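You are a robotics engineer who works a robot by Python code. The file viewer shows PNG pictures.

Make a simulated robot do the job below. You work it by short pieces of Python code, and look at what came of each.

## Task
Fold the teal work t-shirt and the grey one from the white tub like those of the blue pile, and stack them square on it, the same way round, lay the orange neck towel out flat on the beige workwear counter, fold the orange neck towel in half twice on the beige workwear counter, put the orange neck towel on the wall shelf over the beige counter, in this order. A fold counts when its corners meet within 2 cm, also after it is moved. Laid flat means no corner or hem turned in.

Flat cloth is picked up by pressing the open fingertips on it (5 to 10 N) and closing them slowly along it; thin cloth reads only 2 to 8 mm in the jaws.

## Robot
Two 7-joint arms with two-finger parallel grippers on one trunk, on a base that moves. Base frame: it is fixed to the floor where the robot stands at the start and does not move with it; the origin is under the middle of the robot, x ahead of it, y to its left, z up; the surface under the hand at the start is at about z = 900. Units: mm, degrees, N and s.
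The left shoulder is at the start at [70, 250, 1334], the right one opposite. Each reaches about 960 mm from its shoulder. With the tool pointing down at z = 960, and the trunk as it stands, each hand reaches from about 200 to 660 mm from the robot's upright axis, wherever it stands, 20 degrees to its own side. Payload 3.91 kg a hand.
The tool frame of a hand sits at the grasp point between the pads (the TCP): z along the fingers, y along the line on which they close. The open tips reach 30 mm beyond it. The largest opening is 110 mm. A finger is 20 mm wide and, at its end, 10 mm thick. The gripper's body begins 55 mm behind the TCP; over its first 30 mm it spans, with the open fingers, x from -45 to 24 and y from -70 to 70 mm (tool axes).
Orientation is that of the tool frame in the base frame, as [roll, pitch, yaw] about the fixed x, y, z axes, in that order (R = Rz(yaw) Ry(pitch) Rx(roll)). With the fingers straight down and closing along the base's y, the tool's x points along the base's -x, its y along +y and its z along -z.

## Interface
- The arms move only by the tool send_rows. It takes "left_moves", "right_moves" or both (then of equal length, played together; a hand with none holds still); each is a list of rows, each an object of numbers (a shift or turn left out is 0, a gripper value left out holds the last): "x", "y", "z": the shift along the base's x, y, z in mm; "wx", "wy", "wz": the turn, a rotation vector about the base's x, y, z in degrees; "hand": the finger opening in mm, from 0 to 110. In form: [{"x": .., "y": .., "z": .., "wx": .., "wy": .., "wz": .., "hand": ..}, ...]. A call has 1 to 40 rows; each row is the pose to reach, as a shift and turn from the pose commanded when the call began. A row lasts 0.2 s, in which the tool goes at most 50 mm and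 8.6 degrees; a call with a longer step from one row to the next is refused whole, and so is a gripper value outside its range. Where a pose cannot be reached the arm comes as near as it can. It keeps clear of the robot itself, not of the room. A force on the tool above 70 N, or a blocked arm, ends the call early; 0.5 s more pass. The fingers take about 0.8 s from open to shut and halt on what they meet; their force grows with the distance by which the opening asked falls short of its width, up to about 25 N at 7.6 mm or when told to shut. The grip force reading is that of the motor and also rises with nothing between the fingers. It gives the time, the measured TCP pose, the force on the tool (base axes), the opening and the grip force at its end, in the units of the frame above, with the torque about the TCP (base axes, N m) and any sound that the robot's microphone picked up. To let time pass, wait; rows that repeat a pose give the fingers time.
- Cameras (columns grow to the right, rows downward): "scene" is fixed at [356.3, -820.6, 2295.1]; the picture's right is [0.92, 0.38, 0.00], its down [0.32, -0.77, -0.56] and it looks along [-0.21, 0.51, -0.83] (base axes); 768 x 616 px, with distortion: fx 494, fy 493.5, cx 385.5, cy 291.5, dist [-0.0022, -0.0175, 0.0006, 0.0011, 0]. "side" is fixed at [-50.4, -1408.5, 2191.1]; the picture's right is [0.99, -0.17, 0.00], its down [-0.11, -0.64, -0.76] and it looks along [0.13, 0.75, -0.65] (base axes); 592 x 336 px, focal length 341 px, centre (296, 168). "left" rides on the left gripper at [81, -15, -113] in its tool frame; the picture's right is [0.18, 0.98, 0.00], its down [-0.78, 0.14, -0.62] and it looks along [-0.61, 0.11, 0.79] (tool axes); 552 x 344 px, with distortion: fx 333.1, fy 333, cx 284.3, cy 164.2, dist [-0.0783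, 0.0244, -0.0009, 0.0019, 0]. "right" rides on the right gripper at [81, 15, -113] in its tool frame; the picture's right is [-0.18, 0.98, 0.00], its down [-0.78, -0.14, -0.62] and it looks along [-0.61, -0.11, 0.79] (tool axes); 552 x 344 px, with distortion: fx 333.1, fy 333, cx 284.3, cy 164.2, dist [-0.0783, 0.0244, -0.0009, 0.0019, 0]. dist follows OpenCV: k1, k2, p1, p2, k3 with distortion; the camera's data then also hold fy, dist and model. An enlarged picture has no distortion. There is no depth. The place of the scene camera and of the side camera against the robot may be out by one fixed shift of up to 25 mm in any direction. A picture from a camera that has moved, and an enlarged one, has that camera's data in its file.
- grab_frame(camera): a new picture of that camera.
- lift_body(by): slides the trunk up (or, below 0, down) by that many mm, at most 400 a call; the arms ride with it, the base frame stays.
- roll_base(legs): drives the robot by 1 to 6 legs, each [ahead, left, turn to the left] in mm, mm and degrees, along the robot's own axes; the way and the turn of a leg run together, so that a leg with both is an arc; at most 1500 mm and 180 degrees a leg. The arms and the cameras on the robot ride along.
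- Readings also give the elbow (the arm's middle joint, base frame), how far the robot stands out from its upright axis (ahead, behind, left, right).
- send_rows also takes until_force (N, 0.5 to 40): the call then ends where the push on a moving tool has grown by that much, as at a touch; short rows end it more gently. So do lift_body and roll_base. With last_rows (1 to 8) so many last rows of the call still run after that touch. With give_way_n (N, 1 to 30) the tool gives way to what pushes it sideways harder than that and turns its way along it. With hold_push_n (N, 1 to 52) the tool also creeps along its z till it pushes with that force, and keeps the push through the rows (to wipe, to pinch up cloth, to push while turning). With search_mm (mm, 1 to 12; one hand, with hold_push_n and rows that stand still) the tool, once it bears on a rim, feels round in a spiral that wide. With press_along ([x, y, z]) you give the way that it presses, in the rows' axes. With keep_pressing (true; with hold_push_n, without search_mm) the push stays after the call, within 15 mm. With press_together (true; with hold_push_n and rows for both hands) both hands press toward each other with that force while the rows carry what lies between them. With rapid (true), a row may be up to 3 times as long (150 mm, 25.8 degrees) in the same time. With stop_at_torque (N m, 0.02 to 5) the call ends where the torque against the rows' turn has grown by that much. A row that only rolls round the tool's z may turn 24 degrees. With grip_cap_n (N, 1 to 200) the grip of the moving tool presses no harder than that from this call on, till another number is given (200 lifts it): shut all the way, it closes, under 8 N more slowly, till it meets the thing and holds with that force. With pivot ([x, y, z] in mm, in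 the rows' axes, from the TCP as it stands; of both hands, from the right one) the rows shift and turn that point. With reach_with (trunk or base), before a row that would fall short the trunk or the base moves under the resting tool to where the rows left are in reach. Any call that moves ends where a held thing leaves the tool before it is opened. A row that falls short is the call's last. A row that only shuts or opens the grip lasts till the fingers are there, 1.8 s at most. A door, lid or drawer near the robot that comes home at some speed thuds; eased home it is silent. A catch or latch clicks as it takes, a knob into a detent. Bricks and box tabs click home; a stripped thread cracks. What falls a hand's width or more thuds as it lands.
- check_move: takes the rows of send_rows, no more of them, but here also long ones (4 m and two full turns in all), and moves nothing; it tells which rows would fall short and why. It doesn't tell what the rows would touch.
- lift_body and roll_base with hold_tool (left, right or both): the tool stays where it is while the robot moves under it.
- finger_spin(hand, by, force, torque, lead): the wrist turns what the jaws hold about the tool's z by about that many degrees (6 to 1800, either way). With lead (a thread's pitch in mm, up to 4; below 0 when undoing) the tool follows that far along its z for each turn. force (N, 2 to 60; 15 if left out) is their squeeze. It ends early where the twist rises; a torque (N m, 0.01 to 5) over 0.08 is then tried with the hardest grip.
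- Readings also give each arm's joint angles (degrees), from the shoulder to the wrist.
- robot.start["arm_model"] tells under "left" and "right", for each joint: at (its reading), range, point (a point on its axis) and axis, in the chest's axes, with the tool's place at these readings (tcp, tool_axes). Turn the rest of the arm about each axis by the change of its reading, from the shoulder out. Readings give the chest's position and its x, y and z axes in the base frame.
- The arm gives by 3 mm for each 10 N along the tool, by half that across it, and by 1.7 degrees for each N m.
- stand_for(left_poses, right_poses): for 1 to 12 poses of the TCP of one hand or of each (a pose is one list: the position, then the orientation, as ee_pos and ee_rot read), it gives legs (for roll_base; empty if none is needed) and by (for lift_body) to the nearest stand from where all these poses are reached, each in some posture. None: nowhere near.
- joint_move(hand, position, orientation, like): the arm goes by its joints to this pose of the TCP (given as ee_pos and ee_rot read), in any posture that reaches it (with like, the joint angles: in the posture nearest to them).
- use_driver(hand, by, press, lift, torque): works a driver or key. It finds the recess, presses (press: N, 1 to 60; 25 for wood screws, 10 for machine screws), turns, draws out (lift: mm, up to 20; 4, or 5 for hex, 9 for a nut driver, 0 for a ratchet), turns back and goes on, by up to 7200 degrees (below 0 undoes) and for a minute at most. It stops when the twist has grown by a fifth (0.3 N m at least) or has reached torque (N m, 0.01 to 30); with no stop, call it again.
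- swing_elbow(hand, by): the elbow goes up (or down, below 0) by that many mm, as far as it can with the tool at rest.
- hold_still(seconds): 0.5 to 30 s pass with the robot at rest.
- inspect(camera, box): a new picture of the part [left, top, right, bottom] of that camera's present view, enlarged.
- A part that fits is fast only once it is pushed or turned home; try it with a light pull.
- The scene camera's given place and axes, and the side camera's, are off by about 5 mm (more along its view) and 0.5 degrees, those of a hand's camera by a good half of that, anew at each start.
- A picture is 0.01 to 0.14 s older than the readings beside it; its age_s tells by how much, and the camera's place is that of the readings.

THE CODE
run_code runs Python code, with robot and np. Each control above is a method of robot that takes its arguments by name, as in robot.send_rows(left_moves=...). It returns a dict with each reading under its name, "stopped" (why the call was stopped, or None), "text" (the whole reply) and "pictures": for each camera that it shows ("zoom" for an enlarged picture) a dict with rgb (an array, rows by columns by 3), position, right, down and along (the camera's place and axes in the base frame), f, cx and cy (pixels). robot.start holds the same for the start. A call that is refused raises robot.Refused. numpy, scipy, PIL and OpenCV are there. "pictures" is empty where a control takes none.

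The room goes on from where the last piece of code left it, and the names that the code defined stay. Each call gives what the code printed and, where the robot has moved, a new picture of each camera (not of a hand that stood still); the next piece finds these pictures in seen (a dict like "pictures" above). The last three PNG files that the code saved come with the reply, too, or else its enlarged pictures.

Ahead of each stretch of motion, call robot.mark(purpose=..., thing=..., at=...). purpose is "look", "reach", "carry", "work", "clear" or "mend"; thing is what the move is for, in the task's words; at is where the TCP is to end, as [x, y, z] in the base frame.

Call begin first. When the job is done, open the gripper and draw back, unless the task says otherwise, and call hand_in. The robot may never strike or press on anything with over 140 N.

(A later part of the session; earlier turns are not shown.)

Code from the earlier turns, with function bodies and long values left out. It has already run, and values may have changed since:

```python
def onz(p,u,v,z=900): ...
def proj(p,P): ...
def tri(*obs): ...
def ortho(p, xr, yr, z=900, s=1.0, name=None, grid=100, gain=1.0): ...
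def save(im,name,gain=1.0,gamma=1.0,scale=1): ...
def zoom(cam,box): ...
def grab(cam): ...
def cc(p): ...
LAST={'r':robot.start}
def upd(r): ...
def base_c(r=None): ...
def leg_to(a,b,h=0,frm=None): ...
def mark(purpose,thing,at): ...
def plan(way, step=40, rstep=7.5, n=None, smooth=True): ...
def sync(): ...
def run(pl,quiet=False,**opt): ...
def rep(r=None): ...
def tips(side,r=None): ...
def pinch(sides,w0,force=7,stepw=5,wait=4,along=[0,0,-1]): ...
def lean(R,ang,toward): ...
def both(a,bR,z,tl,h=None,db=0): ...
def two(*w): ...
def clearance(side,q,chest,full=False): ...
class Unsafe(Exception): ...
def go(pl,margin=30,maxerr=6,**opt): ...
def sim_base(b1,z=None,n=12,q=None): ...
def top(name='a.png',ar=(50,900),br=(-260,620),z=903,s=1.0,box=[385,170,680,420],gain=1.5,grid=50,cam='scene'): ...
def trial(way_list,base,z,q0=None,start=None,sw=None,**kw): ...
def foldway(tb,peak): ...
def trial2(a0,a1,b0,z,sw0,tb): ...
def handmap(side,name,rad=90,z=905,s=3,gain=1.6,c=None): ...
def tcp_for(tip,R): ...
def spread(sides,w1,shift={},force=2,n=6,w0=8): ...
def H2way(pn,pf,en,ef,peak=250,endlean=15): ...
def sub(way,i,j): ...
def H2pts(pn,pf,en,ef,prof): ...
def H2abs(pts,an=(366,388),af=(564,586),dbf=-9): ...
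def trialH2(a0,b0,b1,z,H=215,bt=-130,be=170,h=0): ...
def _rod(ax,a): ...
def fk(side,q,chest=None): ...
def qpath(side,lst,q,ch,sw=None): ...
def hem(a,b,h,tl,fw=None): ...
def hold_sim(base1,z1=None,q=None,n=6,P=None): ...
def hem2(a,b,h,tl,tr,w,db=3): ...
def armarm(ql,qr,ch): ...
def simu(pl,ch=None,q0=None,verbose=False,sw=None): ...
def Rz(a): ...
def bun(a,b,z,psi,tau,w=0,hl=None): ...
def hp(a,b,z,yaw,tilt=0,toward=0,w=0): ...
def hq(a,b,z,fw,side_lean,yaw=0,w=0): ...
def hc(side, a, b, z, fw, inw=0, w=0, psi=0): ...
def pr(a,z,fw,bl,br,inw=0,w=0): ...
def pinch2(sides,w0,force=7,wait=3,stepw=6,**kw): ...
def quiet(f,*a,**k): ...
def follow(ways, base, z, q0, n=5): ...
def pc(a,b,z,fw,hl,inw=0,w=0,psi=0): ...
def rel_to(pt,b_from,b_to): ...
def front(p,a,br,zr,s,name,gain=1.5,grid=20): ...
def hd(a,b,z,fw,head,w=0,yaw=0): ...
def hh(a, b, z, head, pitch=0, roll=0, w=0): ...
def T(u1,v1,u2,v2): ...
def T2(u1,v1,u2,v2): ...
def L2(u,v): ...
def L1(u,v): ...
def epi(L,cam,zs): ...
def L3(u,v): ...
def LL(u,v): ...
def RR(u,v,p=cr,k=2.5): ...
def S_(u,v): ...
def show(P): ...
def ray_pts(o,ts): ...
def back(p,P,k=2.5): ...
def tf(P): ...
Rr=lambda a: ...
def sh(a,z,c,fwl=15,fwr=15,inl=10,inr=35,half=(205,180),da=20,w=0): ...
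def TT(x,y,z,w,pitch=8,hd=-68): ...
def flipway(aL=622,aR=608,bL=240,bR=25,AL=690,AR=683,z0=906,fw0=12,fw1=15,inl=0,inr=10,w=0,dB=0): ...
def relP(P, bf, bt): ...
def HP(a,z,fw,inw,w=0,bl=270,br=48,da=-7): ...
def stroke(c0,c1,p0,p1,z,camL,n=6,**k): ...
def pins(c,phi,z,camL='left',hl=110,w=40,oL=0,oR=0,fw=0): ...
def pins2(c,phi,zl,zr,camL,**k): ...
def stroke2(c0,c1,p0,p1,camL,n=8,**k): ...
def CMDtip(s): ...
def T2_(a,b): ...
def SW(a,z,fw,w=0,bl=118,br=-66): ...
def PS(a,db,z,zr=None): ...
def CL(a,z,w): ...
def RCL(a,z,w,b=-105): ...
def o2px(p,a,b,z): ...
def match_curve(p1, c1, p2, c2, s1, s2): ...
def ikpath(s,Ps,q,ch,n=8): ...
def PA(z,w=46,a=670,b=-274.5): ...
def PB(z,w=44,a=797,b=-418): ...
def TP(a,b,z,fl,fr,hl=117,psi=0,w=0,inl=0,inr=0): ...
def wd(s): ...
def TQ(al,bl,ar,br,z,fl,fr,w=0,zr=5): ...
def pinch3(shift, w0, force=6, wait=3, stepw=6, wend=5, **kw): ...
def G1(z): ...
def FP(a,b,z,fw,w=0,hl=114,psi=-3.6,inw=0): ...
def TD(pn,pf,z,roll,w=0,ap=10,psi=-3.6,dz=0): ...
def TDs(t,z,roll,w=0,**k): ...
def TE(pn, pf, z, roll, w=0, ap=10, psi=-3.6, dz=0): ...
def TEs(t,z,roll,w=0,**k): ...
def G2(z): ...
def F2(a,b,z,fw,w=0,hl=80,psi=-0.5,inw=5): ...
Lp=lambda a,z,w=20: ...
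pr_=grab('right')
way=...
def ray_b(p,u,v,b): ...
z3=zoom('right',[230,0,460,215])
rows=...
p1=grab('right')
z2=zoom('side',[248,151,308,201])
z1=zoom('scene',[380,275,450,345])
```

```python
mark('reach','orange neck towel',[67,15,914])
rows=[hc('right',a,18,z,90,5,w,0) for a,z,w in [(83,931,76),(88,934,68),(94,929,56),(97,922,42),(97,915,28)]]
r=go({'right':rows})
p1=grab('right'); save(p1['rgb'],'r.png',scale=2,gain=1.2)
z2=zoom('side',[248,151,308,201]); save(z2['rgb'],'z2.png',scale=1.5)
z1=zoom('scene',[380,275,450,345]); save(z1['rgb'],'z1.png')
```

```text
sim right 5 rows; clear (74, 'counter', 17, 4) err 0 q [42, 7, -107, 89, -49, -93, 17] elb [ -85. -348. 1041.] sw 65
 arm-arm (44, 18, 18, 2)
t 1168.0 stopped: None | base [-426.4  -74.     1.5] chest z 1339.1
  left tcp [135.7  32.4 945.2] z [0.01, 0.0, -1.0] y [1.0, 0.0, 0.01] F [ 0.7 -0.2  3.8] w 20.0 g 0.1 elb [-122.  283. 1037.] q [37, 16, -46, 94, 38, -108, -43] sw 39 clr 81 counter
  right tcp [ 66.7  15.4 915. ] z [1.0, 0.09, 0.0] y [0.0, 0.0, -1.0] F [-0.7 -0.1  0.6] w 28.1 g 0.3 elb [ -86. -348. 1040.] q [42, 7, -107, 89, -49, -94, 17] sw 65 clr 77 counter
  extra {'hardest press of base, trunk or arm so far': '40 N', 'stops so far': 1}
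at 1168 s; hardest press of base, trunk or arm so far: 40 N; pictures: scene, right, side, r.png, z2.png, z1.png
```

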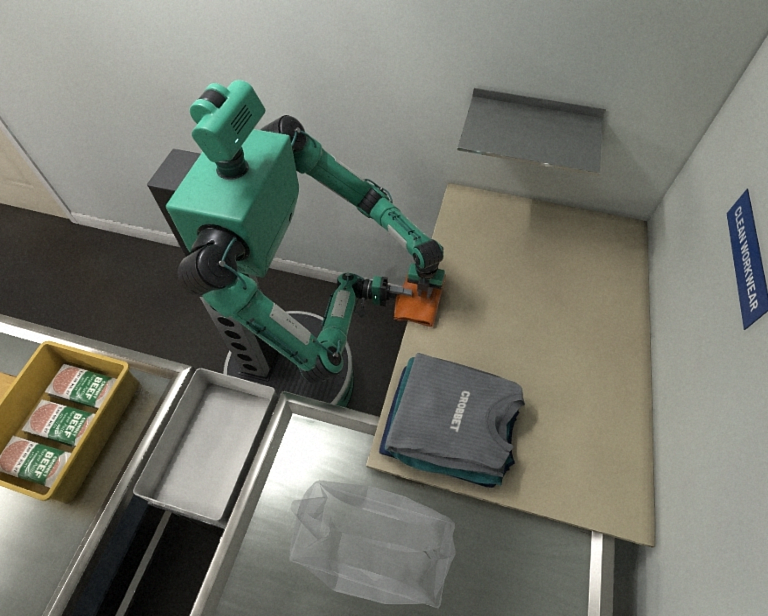

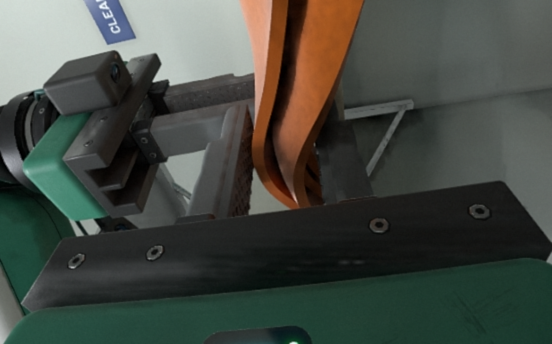

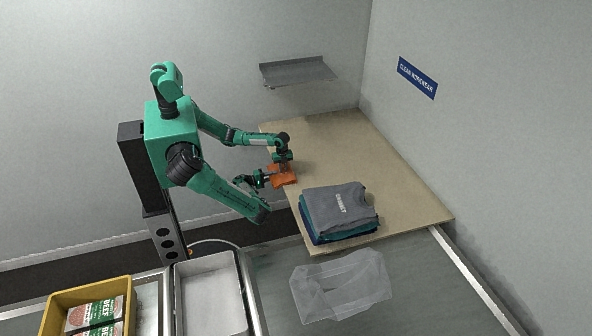

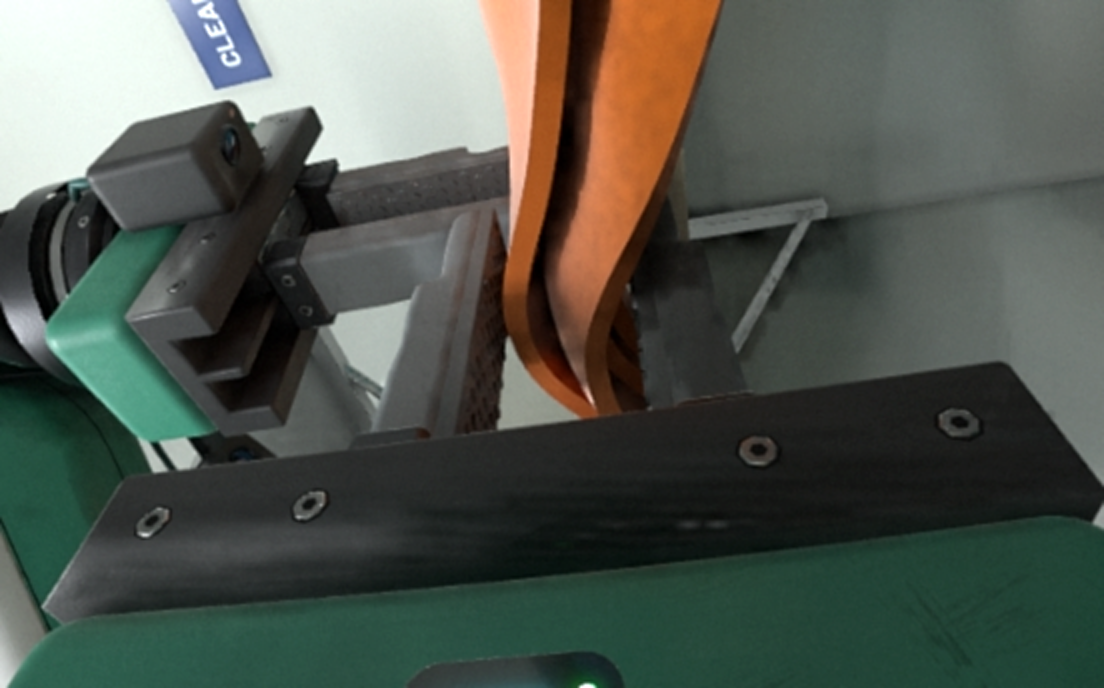

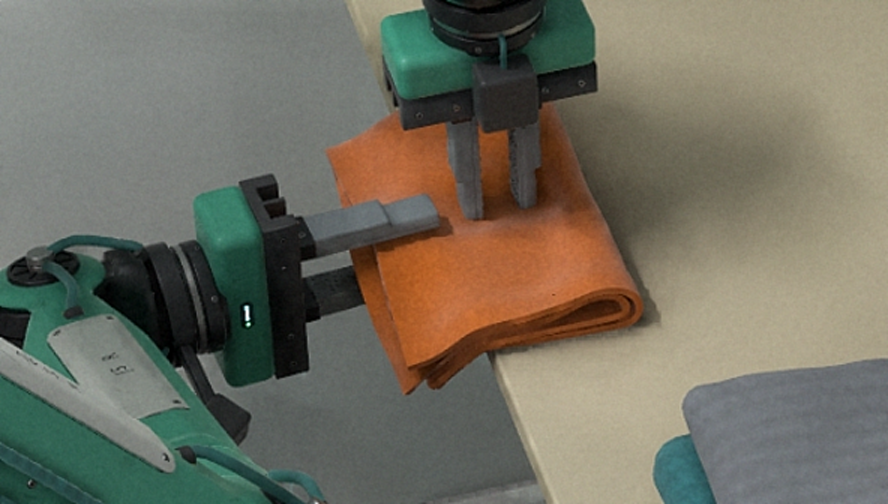

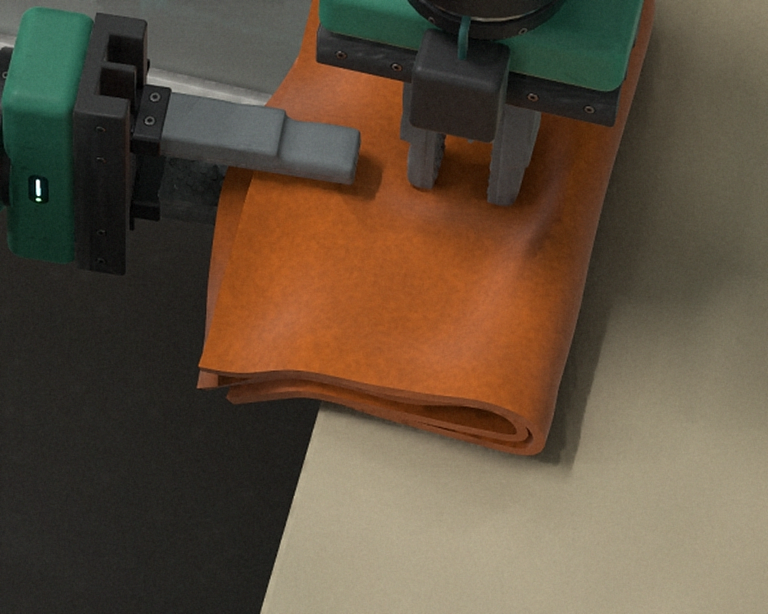

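```python
mark('reach','orange neck towel',[67,15,907])
rows=[hc('right',97,18,z,90,5,w,0) for z,w in [(911,18),(908,8),(907,0),(907,0),(907,0)]]
r=go({'right':rows},grip_cap_n=25)
p1=grab('right'); save(p1['rgb'],'r.png',scale=2,gain=1.2)
z2=zoom('side',[248,151,308,201]); save(z2['rgb'],'z2.png',scale=1.5)
z1=zoom('scene',[380,275,450,345]); save(z1['rgb'],'z1.png')
```

```text
sim right 5 rows; clear (73, 'counter', 17, 0) err 0 q [42, 7, -107, 87, -49, -93, 18] elb [ -87. -346. 1039.] sw 66
 arm-arm (50, 18, 18, 0)
t 1169.5 stopped: None | base [-426.4  -74.     1.5] chest z 1339.1
  left tcp [135.7  32.3 945.1] z [0.01, 0.0, -1.0] y [1.0, 0.0, 0.01] F [0.5 0.  3.7] w 20.0 g 0.2 elb [-122.  283. 1037.] q [37, 16, -46, 94, 38, -108, -43] sw 39 clr 81 counter
  right tcp [ 67.2  15.6 907.3] z [1.0, 0.09, 0.0] y [-0.0, 0.0, -1.0] F [-0.3 -0.1  2.1] w 10.0 g 25.0 elb [ -89. -347. 1038.] q [42, 7, -107, 88, -49, -93, 18] sw 65 clr 76 counter
  extra {'left_mean force': [0.57, 0.07, 3.64], 'right_mean force': [-0.9, -0.18, 2.18], 'hardest press of base, trunk or arm so far': '40 N', 'stops so far': 1}
at 1170 s; hardest press of base, trunk or arm so far: 40 N; pictures: scene, right, side, r.png, z2.png, z1.png
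```

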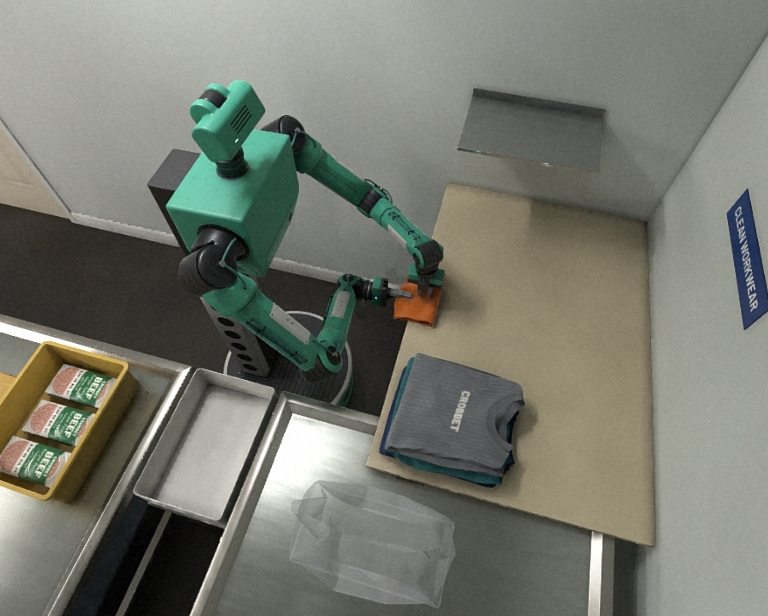

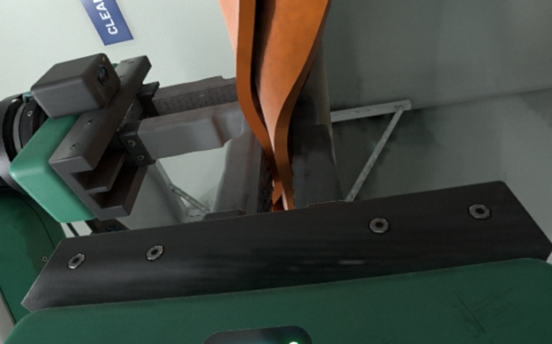

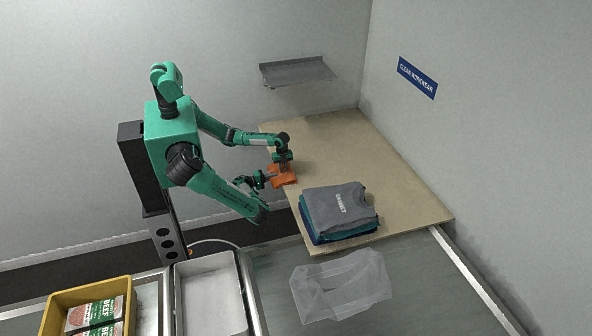

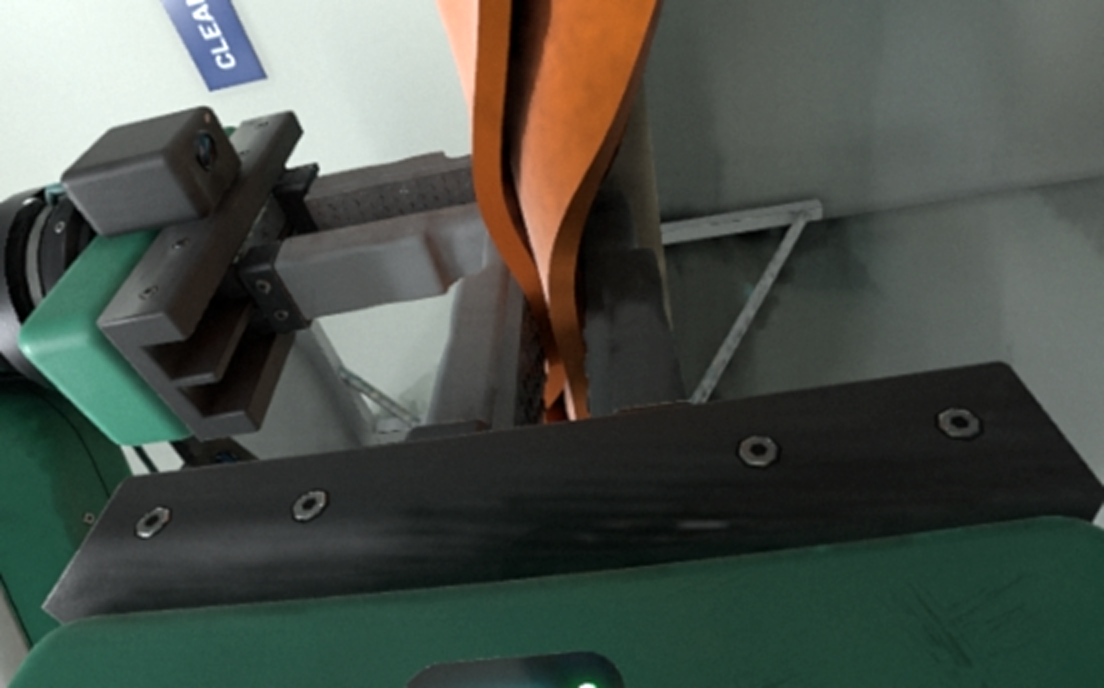

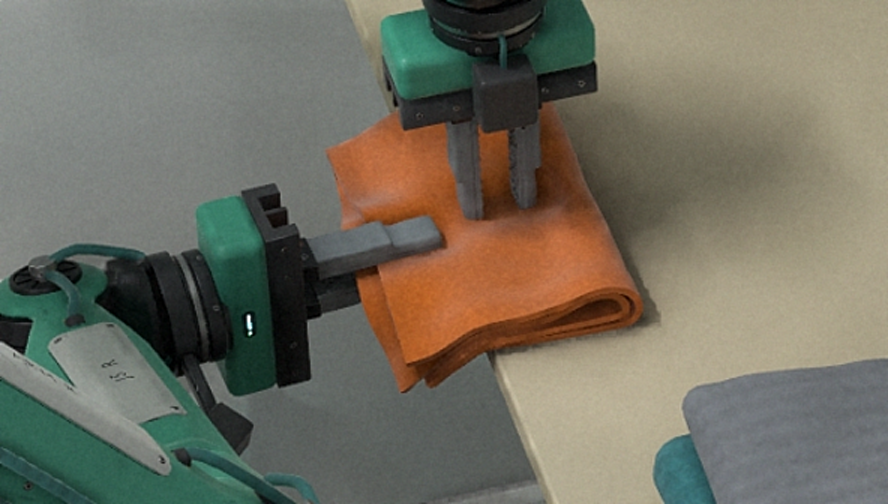

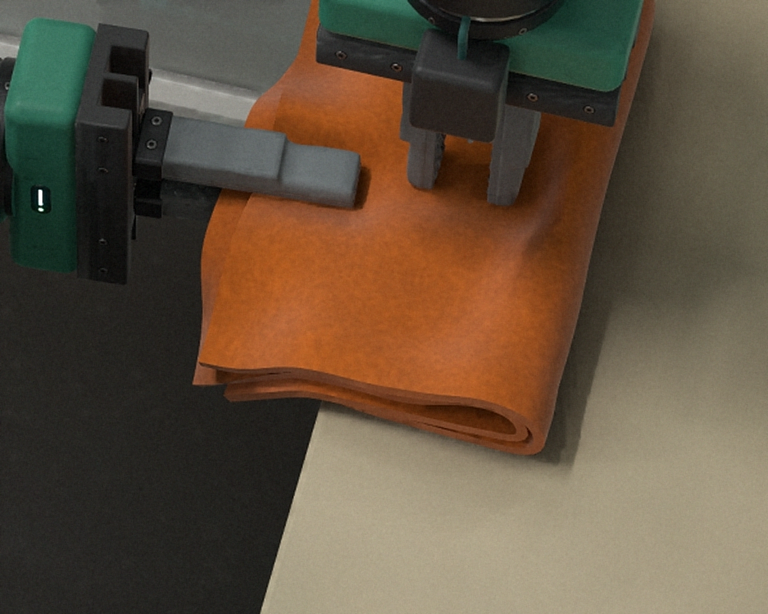

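```python
import copy
S9=(-210,-55,10)
b0=base_c(); print(b0)
wayL={'left':[hc('left',136,34,940,0,0,22,0),hc('left',130,80,975,15,0,30,0),hc('left',115,150,985,38,0,30,0)]}
o1=simu(plan(wayL,step=35),verbose=True)
print(o1)
import types
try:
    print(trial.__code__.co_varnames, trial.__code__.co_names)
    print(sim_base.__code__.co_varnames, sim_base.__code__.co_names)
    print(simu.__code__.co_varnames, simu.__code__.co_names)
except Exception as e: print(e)
```

```text
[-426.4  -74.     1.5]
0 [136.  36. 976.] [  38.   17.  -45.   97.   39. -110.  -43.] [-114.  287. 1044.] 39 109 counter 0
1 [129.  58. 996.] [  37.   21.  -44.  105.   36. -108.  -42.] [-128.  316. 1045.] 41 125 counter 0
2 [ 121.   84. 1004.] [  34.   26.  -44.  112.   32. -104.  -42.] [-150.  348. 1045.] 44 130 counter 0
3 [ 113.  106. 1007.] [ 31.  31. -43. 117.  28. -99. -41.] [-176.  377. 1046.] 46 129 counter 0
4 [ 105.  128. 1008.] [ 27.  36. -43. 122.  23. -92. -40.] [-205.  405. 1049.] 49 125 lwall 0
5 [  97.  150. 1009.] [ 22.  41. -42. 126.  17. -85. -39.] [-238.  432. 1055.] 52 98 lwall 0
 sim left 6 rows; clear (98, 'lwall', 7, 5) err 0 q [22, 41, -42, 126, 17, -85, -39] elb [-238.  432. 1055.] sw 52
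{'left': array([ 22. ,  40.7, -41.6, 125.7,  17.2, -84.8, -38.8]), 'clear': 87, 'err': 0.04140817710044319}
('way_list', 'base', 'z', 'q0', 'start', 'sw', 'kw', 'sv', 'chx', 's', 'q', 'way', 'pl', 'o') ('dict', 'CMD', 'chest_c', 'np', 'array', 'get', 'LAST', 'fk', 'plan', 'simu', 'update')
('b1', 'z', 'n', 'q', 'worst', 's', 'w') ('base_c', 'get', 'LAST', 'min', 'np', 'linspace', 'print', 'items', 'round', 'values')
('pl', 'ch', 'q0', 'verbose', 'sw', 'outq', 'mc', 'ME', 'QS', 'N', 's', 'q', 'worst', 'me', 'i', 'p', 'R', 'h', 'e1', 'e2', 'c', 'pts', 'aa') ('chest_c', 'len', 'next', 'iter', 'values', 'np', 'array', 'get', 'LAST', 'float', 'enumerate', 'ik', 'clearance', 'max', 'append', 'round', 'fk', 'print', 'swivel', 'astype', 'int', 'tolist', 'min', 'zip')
at 1170 s; hardest press of base, trunk or arm so far: 40 N; pictures: none, as the robot has not moved
```

```python
Lpark=hc('left',140,140,985,38,0,30,0)
wayL={'left':[hc('left',136,34,940,0,0,22,0),hc('left',138,80,975,15,0,30,0),Lpark]}
o1=simu(plan(wayL,step=35))
qs={'left':o1['left'],'right':np.array(LAST['right']['q']) if isinstance(LAST.get('right'),dict) and 'q' in LAST['right'] else None}
print(type(LAST), list(LAST.keys())[:30])
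```

```text
sim left 6 rows; clear (109, 'counter', 18, 0) err 0 q [25, 38, -42, 122, 17, -85, -40] elb [-218.  417. 1051.] sw 51
<class 'dict'> ['r']
at 1170 s; hardest press of base, trunk or arm so far: 40 N; pictures: none, as the robot has not moved
```

```python
print([k for k in LAST['r'].keys() if k not in('text','pictures')])
qR=np.array(LAST['r']['right_joints']) if 'right_joints' in LAST['r'] else None
print(qR)
```

```text
['stopped', 'clock', 'left_ee_pos', 'left_ee_rot', 'left_ft_force', 'left_mean force', 'left_wrist_torque', 'left_width', 'left_grip_force', 'left_joint angles', 'left_elbow', 'right_ee_pos', 'right_ee_rot', 'right_ft_force', 'right_mean force', 'right_wrist_torque', 'right_width', 'right_grip_force', 'right_joint angles', 'right_elbow', "right joints allow a turn about the tool's z of", 'trunk travel left (down, up)', 'robot x, y, heading', 'stands out', 'chest position', 'chest axes', 'hardest press of base, trunk or arm so far', 'stops so far']
None
at 1170 s; hardest press of base, trunk or arm so far: 40 N; pictures: none, as the robot has not moved
```

```python
qR=np.array(LAST['r']['right_joint angles'],float)
qs={'left':o1['left'],'right':qR}
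b0=tuple(base_c())
Rready=relP(hc('right',320,400,1440,55,0,0,90),S9,b0)
Lfin=relP(hc('left',330,130,1000,45,0,30,0),S9,b0)
print(Rready[0],Lfin[0])
def mid(P,Q,t):
    from scipy.spatial.transform import Rotation as Ro, Slerp
    s=Slerp([0,1],Ro.from_matrix([P[1],Q[1]]))
    return (P[0]*(1-t)+Q[0]*t, s(t).as_matrix(), P[2])
Lup=hc('left',140,140,985+121,38,0,30,0)
w=two((mid(Lup,Lfin,0.1),hc('right',95,18,1100,78,5,0,0)),(mid(Lup,Lfin,0.5),hc('right',50,-20,1300,68,0,0,15)),(mid(Lup,Lfin,0.9),hc('right',60,150,1430,60,0,0,55)),(Lfin,Rready))
o2=trial([w],b0,1460,q0=qs)
print(o2)
```

```text
[ 161.4  273.4 1457.2] [ 114.    32.3 1021.2]
 sim left 18 rows; clear (117, 'lwall', 7, 0) err 0 q [20, 27, -54, 110, -2, -68, -38] elb [-236.  350. 1122.] sw 43
 sim right 18 rows; clear (142, 'counter', 17, 0) err 0 q [82, -14, -60, 66, 75, -61, -98] elb [  28. -201. 1416.] sw 58
 arm-arm (19, 20, 18, 2)
{'left': array([ 19.6,  27.3, -54.1, 109.5,  -2.1, -67.6, -38.3]), 'right': array([ 81.8, -13.6, -59.8,  66.1,  74.9, -60.6, -97.7])}
at 1170 s; hardest press of base, trunk or arm so far: 40 N; pictures: none, as the robot has not moved
```

```python
Lpark=hc('left',160,175,985,40,0,30,0)
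wayL={'left':[hc('left',136,34,940,0,0,22,0),hc('left',142,90,975,15,0,30,0),Lpark]}
o1=simu(plan(wayL,step=35))
qs={'left':o1['left'],'right':qR}
Lup=hc('left',160,175,985+121,40,0,30,0)
wC=two((Lup,hc('right',85,-45,1140,76,3,0,0)),(mid(Lup,Lfin,0.1),hc('right',55,-50,1320,67,0,0,15)),(mid(Lup,Lfin,0.6),hc('right',70,130,1430,60,0,0,55)),(Lfin,Rready))
o2=trial([wC],b0,1460,q0=qs)
print(o2)
sim_base(S9,1460,q=o2)
lay={'right':[hc('right',320,450,1400,52,0,0,90),hc('right',320,428,1316,52,0,0,90),hc('right',320,370,1350,52,0,30,90)]}
o3=trial([lay],S9,1460,q0=o2)
print(o3)
```

```text
sim left 7 rows; clear (96, 'lwall', 7, 6) err 0 q [24, 41, -39, 119, 19, -79, -43] elb [-230.  434. 1061.] sw 53
 sim left 19 rows; clear (96, 'lwall', 7, 0) err 0 q [18, 26, -52, 110, -2, -68, -40] elb [-243.  345. 1117.] sw 41
 sim right 19 rows; clear (137, 'counter', 17, 0) err 0 q [83, -13, -61, 66, 77, -59, -97] elb [  30. -204. 1422.] sw 60
{'left': array([ 18.2,  26.4, -52.3, 109.5,  -2.4, -67.5, -40.1]), 'right': array([ 82.9, -13. , -61.5,  66.1,  76.6, -59.3, -97.3])}
 sim base {'left': (107, 'counter', 18, np.float64(0.36)), 'right': (135, 'shelf', 17, np.float64(1.0))}
 sim right 6 rows; clear (14, 'shelf', 17, 3) err 0 q [76, -8, -67, 73, 73, -57, -96] elb [ 267. -152. 1371.] sw 61
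{'left': array([ 18.2,  26.4, -52.3, 109.5,  -2.4, -67.5, -40.1]), 'right': array([ 75.7,  -7.7, -66.5,  73.3,  73.4, -57.4, -96.4])}
at 1170 s; hardest press of base, trunk or arm so far: 40 N; pictures: none, as the robot has not moved
```

```python
mark('clear','orange neck towel',[141,175,1008])
r=go(plan(wayL,step=35))
z2=zoom('side',[248,141,318,201]); save(z2['rgb'],'z2.png',scale=1.5)
z1=zoom('scene',[380,260,465,345]); save(z1['rgb'],'z1.png')
```

```text
sim left 7 rows; clear (96, 'lwall', 7, 6) err 0 q [24, 41, -39, 119, 19, -79, -43] elb [-230.  434. 1061.] sw 53
t 1172.2 stopped: None | base [-426.4  -74.     1.5] chest z 1339.7
  left tcp [ 141.   175.6 1006.9] z [0.64, 0.0, -0.77] y [0.77, 0.0, 0.64] F [-0.3 -0.2  0.8] w 30.0 g 0.1 elb [-221.  451. 1084.] q [27, 44, -44, 120, 20, -78, -38] sw 58 clr 77 lwall
  right tcp [ 67.   16.4 906.7] z [1.0, 0.09, 0.0] y [0.0, 0.0, -1.0] F [-1.4  0.1  2.7] w 10.0 g 24.3 elb [ -88. -346. 1038.] q [42, 7, -107, 88, -49, -93, 18] sw 65 clr 76 counter
  extra {'hardest press of base, trunk or arm so far': '40 N', 'stops so far': 1}
at 1172 s; hardest press of base, trunk or arm so far: 40 N; pictures: scene, left, side, z2.png, z1.png
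```

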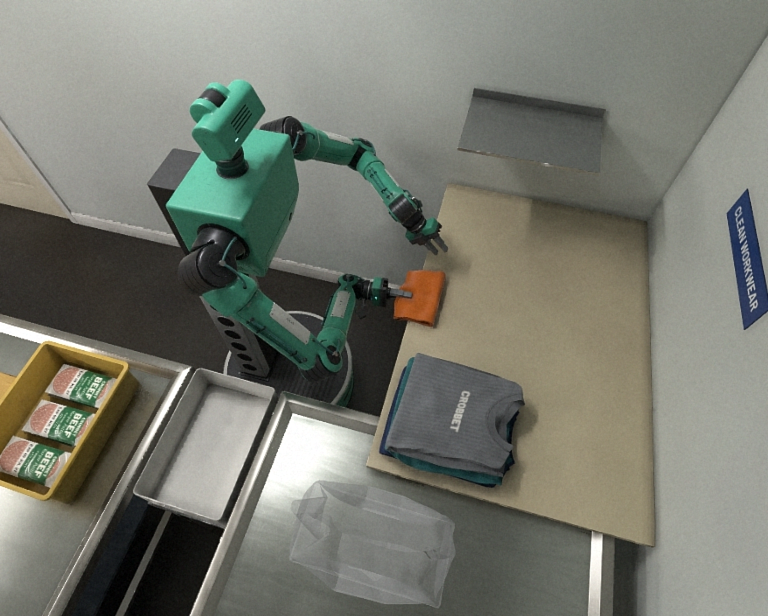

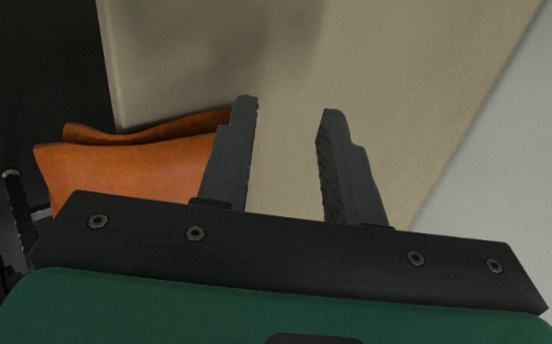

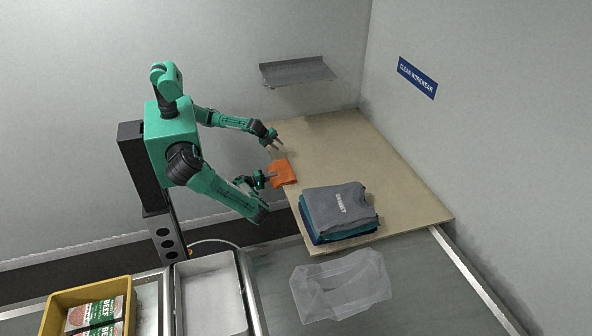

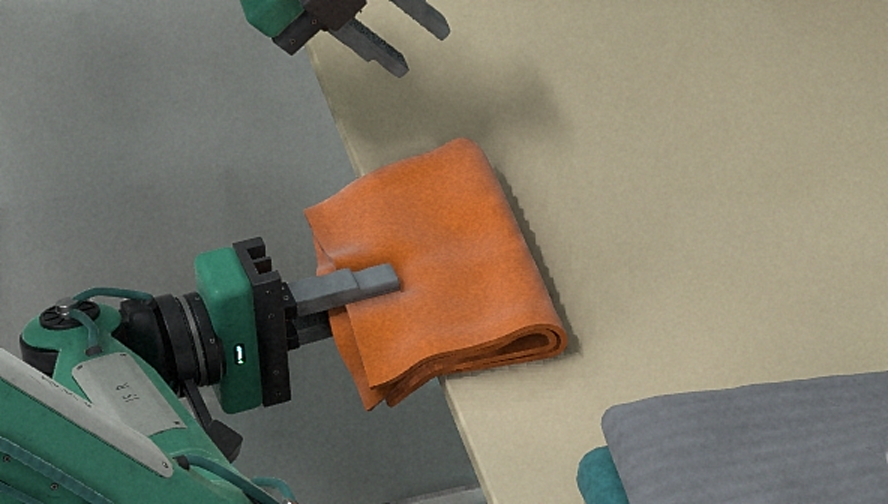

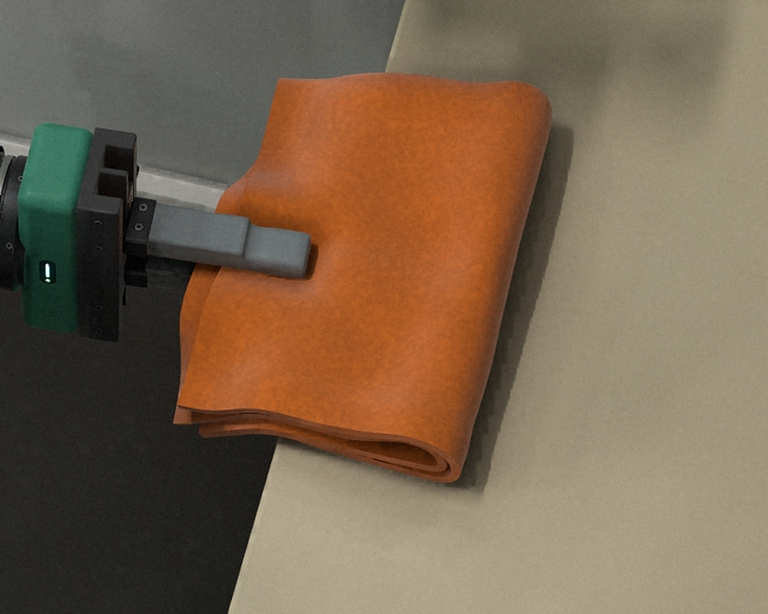

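```python
mark('carry','orange neck towel',[67,16,1028])
r=upd(robot.lift_body(by=121)); sync(); rep()
z2=zoom('side',[240,131,310,191]); save(z2['rgb'],'z2.png',scale=1.5)
z1=zoom('scene',[370,245,455,330]); save(z1['rgb'],'z1.png')
```

```text
t 1174.2 stopped: None | base [-426.4  -74.     1.5] chest z 1459.8
  left tcp [ 141.   175.5 1126.4] z [0.64, -0.0, -0.77] y [0.77, -0.0, 0.64] F [-0.5  0.3  0.8] w 30.0 g 0.1 elb [-221.  451. 1204.] q [27, 44, -44, 120, 20, -78, -38] sw 58 clr 78 lwall
  right tcp [  67.5   16.1 1026.8] z [1.0, 0.09, 0.0] y [0.0, 0.0, -1.0] F [-1.1 -0.1  0.1] w 10.0 g 25.1 elb [ -86. -346. 1160.] q [42, 7, -108, 88, -49, -93, 19] sw 66 clr 106 counter
  extra {'hardest press of base, trunk or arm so far': '40 N', 'stops so far': 1}
at 1175 s; hardest press of base, trunk or arm so far: 40 N; pictures: scene, right, left, side, z2.png, z1.png
```

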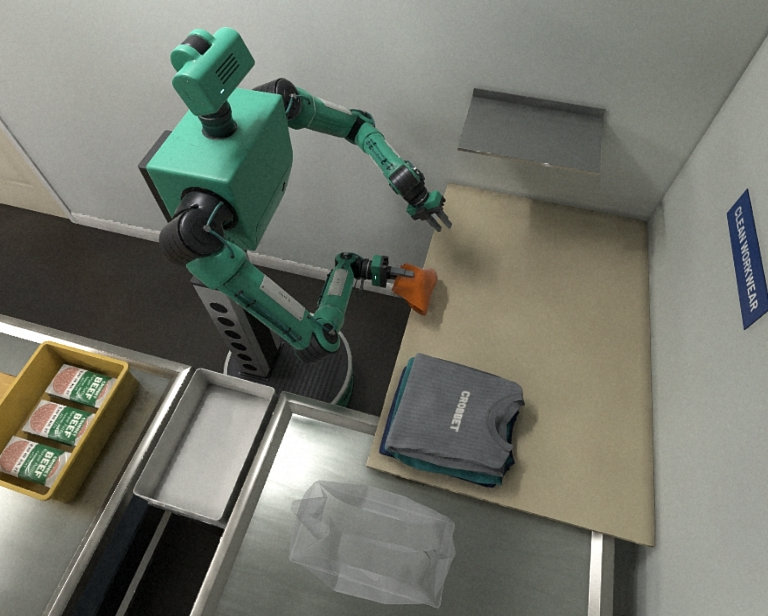

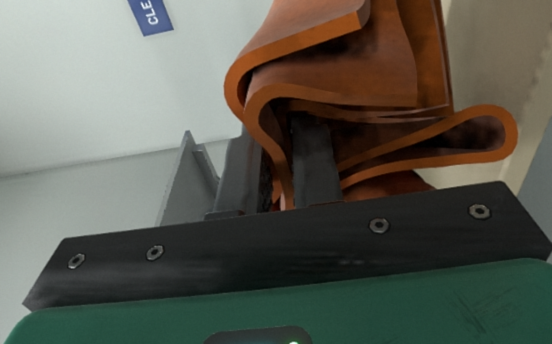

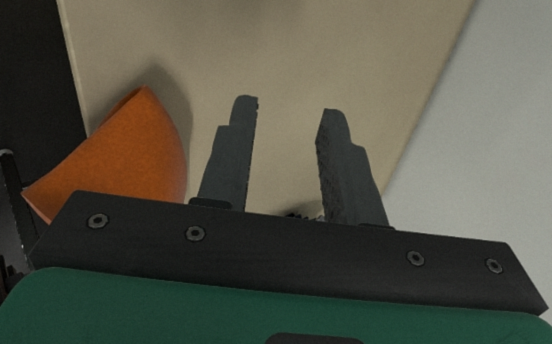

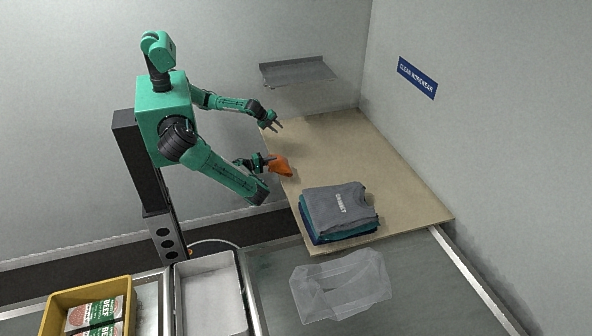

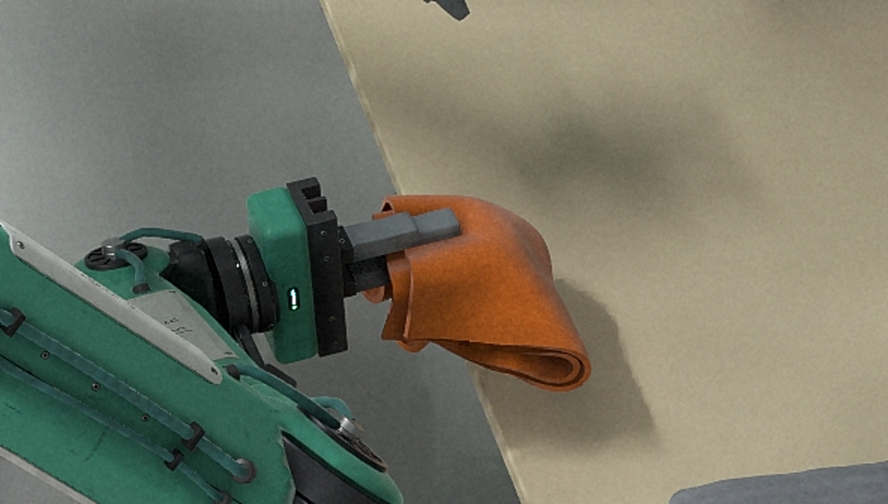

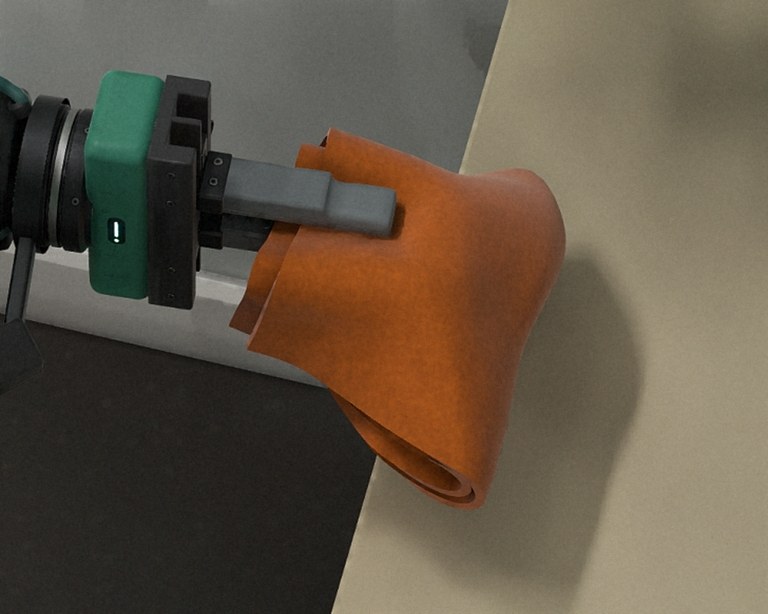

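```python
for zc in (1460,1500):
  for lean in (40,25,10,0):
    lay={'right':[hc('right',320,430,1440,lean,0,0,90),hc('right',320,490,1400,lean,0,0,90),hc('right',320,460,1350,(lean+52)/2,0,0,90),hc('right',320,428,1316,52,0,0,90)]}
    print(zc,lean)
    o3=trial([{'right':lay['right'][:2]},{'right':lay['right'][2:]}],S9,zc,q0=o2)
```

```text
Traceback (most recent call last):
  File "code431", line 3, in <module>
    lay={'right':[hc('right',320,430,1440,lean,0,0,90),hc('right',320,490,1400,lean,0,0,90),hc('right',320,460,1350,(lean+52)/2,0,0,90),hc('right',320,428,1316,52,0,0,90)]}
                  ~~^^^^^^^^^^^^^^^^^^^^^^^^^^^^^^^^^^
  File "code132", line 4, in hc
    R=Rz(psi)@lean(lean(ori(-90*sg),inw,-90*sg),fw,0); return (tcp_for([a,b,z],R),R,w)
                   ~~~~^^^^^^^^^^^^^^^^^^^^^^^^
TypeError: 'int' object is not callable
at 1175 s; hardest press of base, trunk or arm so far: 40 N; pictures: none, as the robot has not moved
```

```python
from scipy.spatial.transform import Rotation as _Ro
def lean(R,t,az):
    a=np.radians(az); ax=np.array([np.sin(a),-np.cos(a),0.])
    return _Ro.from_rotvec(ax*np.radians(t)).as_matrix()@R
print(hc('right',96,18,906,90,5,0,0)[0], hc('right',15,-62,945,88,8,60,0)[0])
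P=relP(hc('right',320,400,1440,55,0,0,90),S9,b0); print(np.abs(P[0]-Rready[0]).max(), np.abs(P[1]-Rready[1]).max())
P=hc('right',85,-45,1140,76,3,0,0); print(np.abs(P[1]-wC['right'][0][1]).max())
G=globals()
used=set()
for f_ in (hc,hp,hq,plan,go,two,relP,trial,sim_base,simu,clearance,mark,leg_to,rep,upd,sync,tri,onz,proj,zoom,grab,save,tips,top,ortho):
    used|=set(f_.__code__.co_names)
print({n:type(G[n]).__name__ for n in used if n in G and not callable(G[n])})
for zc in (1460,1500):
  for ln in (40,25,10):
    lay_={'right':[hc('right',320,430,1440,ln,0,0,90),hc('right',320,490,1400,ln,0,0,90),hc('right',320,460,1350,(ln+52)/2,0,0,90),hc('right',320,428,1316,52,0,0,90)]}
    print(zc,ln)
    o3=trial([{'right':lay_['right'][:2]},{'right':lay_['right'][2:]}],S9,zc,q0=o2)
```

```text
[ 66.1  15.4 906. ] [-14.7 -66.2 946. ]
0.0 0.0
0.0
{'CMD': 'dict', 'cv2': 'module', 'BRZ': 'int', 'np': 'module', 'LAST': 'dict', 'robot': 'Robot', 'Image': 'module', 'copy': 'module', 'PILE_TOP': 'int'}
1460 40
 sim right 4 rows; clear (133, 'shelf', 17, 3) err 185 q [99, -22, -81, 29, 103, -61, -111] elb [ 225.  -61. 1518.] sw 86
 sim right 3 rows; clear (13, 'shelf', 17, 2) err 86 q [89, -13, -90, 60, 97, -38, -100] elb [ 260. -111. 1453.] sw 89
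1460 25
 sim right 6 rows; clear (150, 'shelf', 17, 0) err 285 q [104, -22, -86, 20, 107, -75, -111] elb [ 219.  -62. 1547.] sw 93
 sim right 4 rows; clear (13, 'shelf', 17, 3) err 230 q [90, -13, -92, 60, 100, -37, -100] elb [ 260. -111. 1462.] sw 92
1460 10
 sim right 8 rows; clear (149, 'shelf', 17, 0) err 454 q [106, -22, -87, 3, 104, -90, -116] elb [ 216.  -62. 1561.] sw -87
 sim right 6 rows; clear (232, 'fwall', 19, 0) err 491 q [108, -22, -85, 3, 106, -109, -171] elb [ 211.  -63. 1576.] sw -87
1500 40
 sim right 4 rows; clear (125, 'shelf', 17, 3) err 176 q [94, -22, -81, 31, 99, -59, -110] elb [ 229.  -60. 1529.] sw 83
 sim right 3 rows; clear (13, 'shelf', 17, 2) err 80 q [84, -14, -89, 60, 92, -37, -101] elb [ 257. -111. 1460.] sw 85
1500 25
 sim right 6 rows; clear (170, 'shelf', 17, 5) err 259 q [100, -22, -87, 24, 104, -72, -109] elb [ 224.  -61. 1562.] sw 92
 sim right 4 rows; clear (13, 'shelf', 17, 3) err 216 q [86, -14, -92, 60, 96, -35, -101] elb [ 258. -110. 1472.] sw 89
1500 10
 sim right 8 rows; clear (182, 'lwall', 18, 2) err 450 q [102, -22, -88, 4, 103, -88, -117] elb [ 222.  -61. 1577.] sw -86
 sim right 6 rows; clear (221, 'fwall', 19, 0) err 493 q [106, -22, -85, 3, 106, -107, -171] elb [ 216.  -62. 1601.] sw -89
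at 1175 s; hardest press of base, trunk or arm so far: 40 N; pictures: none, as the robot has not moved
```

```python
for ln in (52,42,32):
    wC1={'right':[hc('right',90,-40,1140,70,3,0,0),hc('right',80,-45,1300,ln,0,0,15)]}
    o=simu(plan(wC1,step=35))
```

```text
sim right 9 rows; clear (131, 'counter', 17, 0) err 0 q [62, 18, -70, 132, 20, -107, -19] elb [  -4. -418. 1285.] sw 62
 sim right 9 rows; clear (132, 'counter', 17, 0) err 0 q [62, 16, -64, 128, 32, -111, -21] elb [   1. -403. 1287.] sw 59
 sim right 10 rows; clear (131, 'counter', 17, 0) err 0 q [64, 14, -61, 123, 44, -114, -21] elb [   9. -392. 1298.] sw 57
at 1175 s; hardest press of base, trunk or arm so far: 40 N; pictures: none, as the robot has not moved
```

```python
mark('carry','orange neck towel',[70,-50,1321])
wC1={'right':[hc('right',90,-40,1140,70,3,0,0),hc('right',90,-45,1300,45,0,0,15)]}
r=go(plan(wC1,step=30,rstep=5))
ps_=grab('scene'); u_,v_=proj(ps_,tips('right')-[0,0,30])[:2]
z1=zoom('scene',[int(u_)-50,int(v_)-50,int(u_)+50,int(v_)+50]); save(z1['rgb'],'z1.png')
ps_=grab('side'); u_,v_=proj(ps_,tips('right')-[0,0,30])[:2]
z2=zoom('side',[int(u_)-35,int(v_)-30,int(u_)+35,int(v_)+30]); save(z2['rgb'],'z2.png',scale=1.5)
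p1=grab('right'); save(p1['rgb'],'r.png',scale=2,gain=1.2)
```

```text
sim right 11 rows; clear (127, 'counter', 17, 0) err 0 q [63, 17, -66, 128, 29, -108, -21] elb [   1. -411. 1291.] sw 60
t 1178.7 stopped: None | base [-426.4  -74.     1.5] chest z 1460.4
  left tcp [ 141.3  175.2 1126.9] z [0.64, 0.0, -0.77] y [0.77, 0.0, 0.64] F [-0.1  0.   0.8] w 30.0 g 0.2 elb [-221.  451. 1204.] q [27, 44, -44, 120, 20, -78, -38] sw 58 clr 78 lwall
  right tcp [  69.9  -51.5 1322. ] z [0.68, 0.18, -0.71] y [-0.68, -0.19, -0.71] F [-0.6  0.1 -0.1] w 10.0 g 24.7 elb [   5. -416. 1300.] q [64, 17, -68, 129, 30, -108, -19] sw 62 clr 262 pile
  extra {'hardest press of base, trunk or arm so far': '40 N', 'stops so far': 1}
at 1181 s; hardest press of base, trunk or arm so far: 40 N; pictures: scene, right, side, z1.png, z2.png, r.png
```

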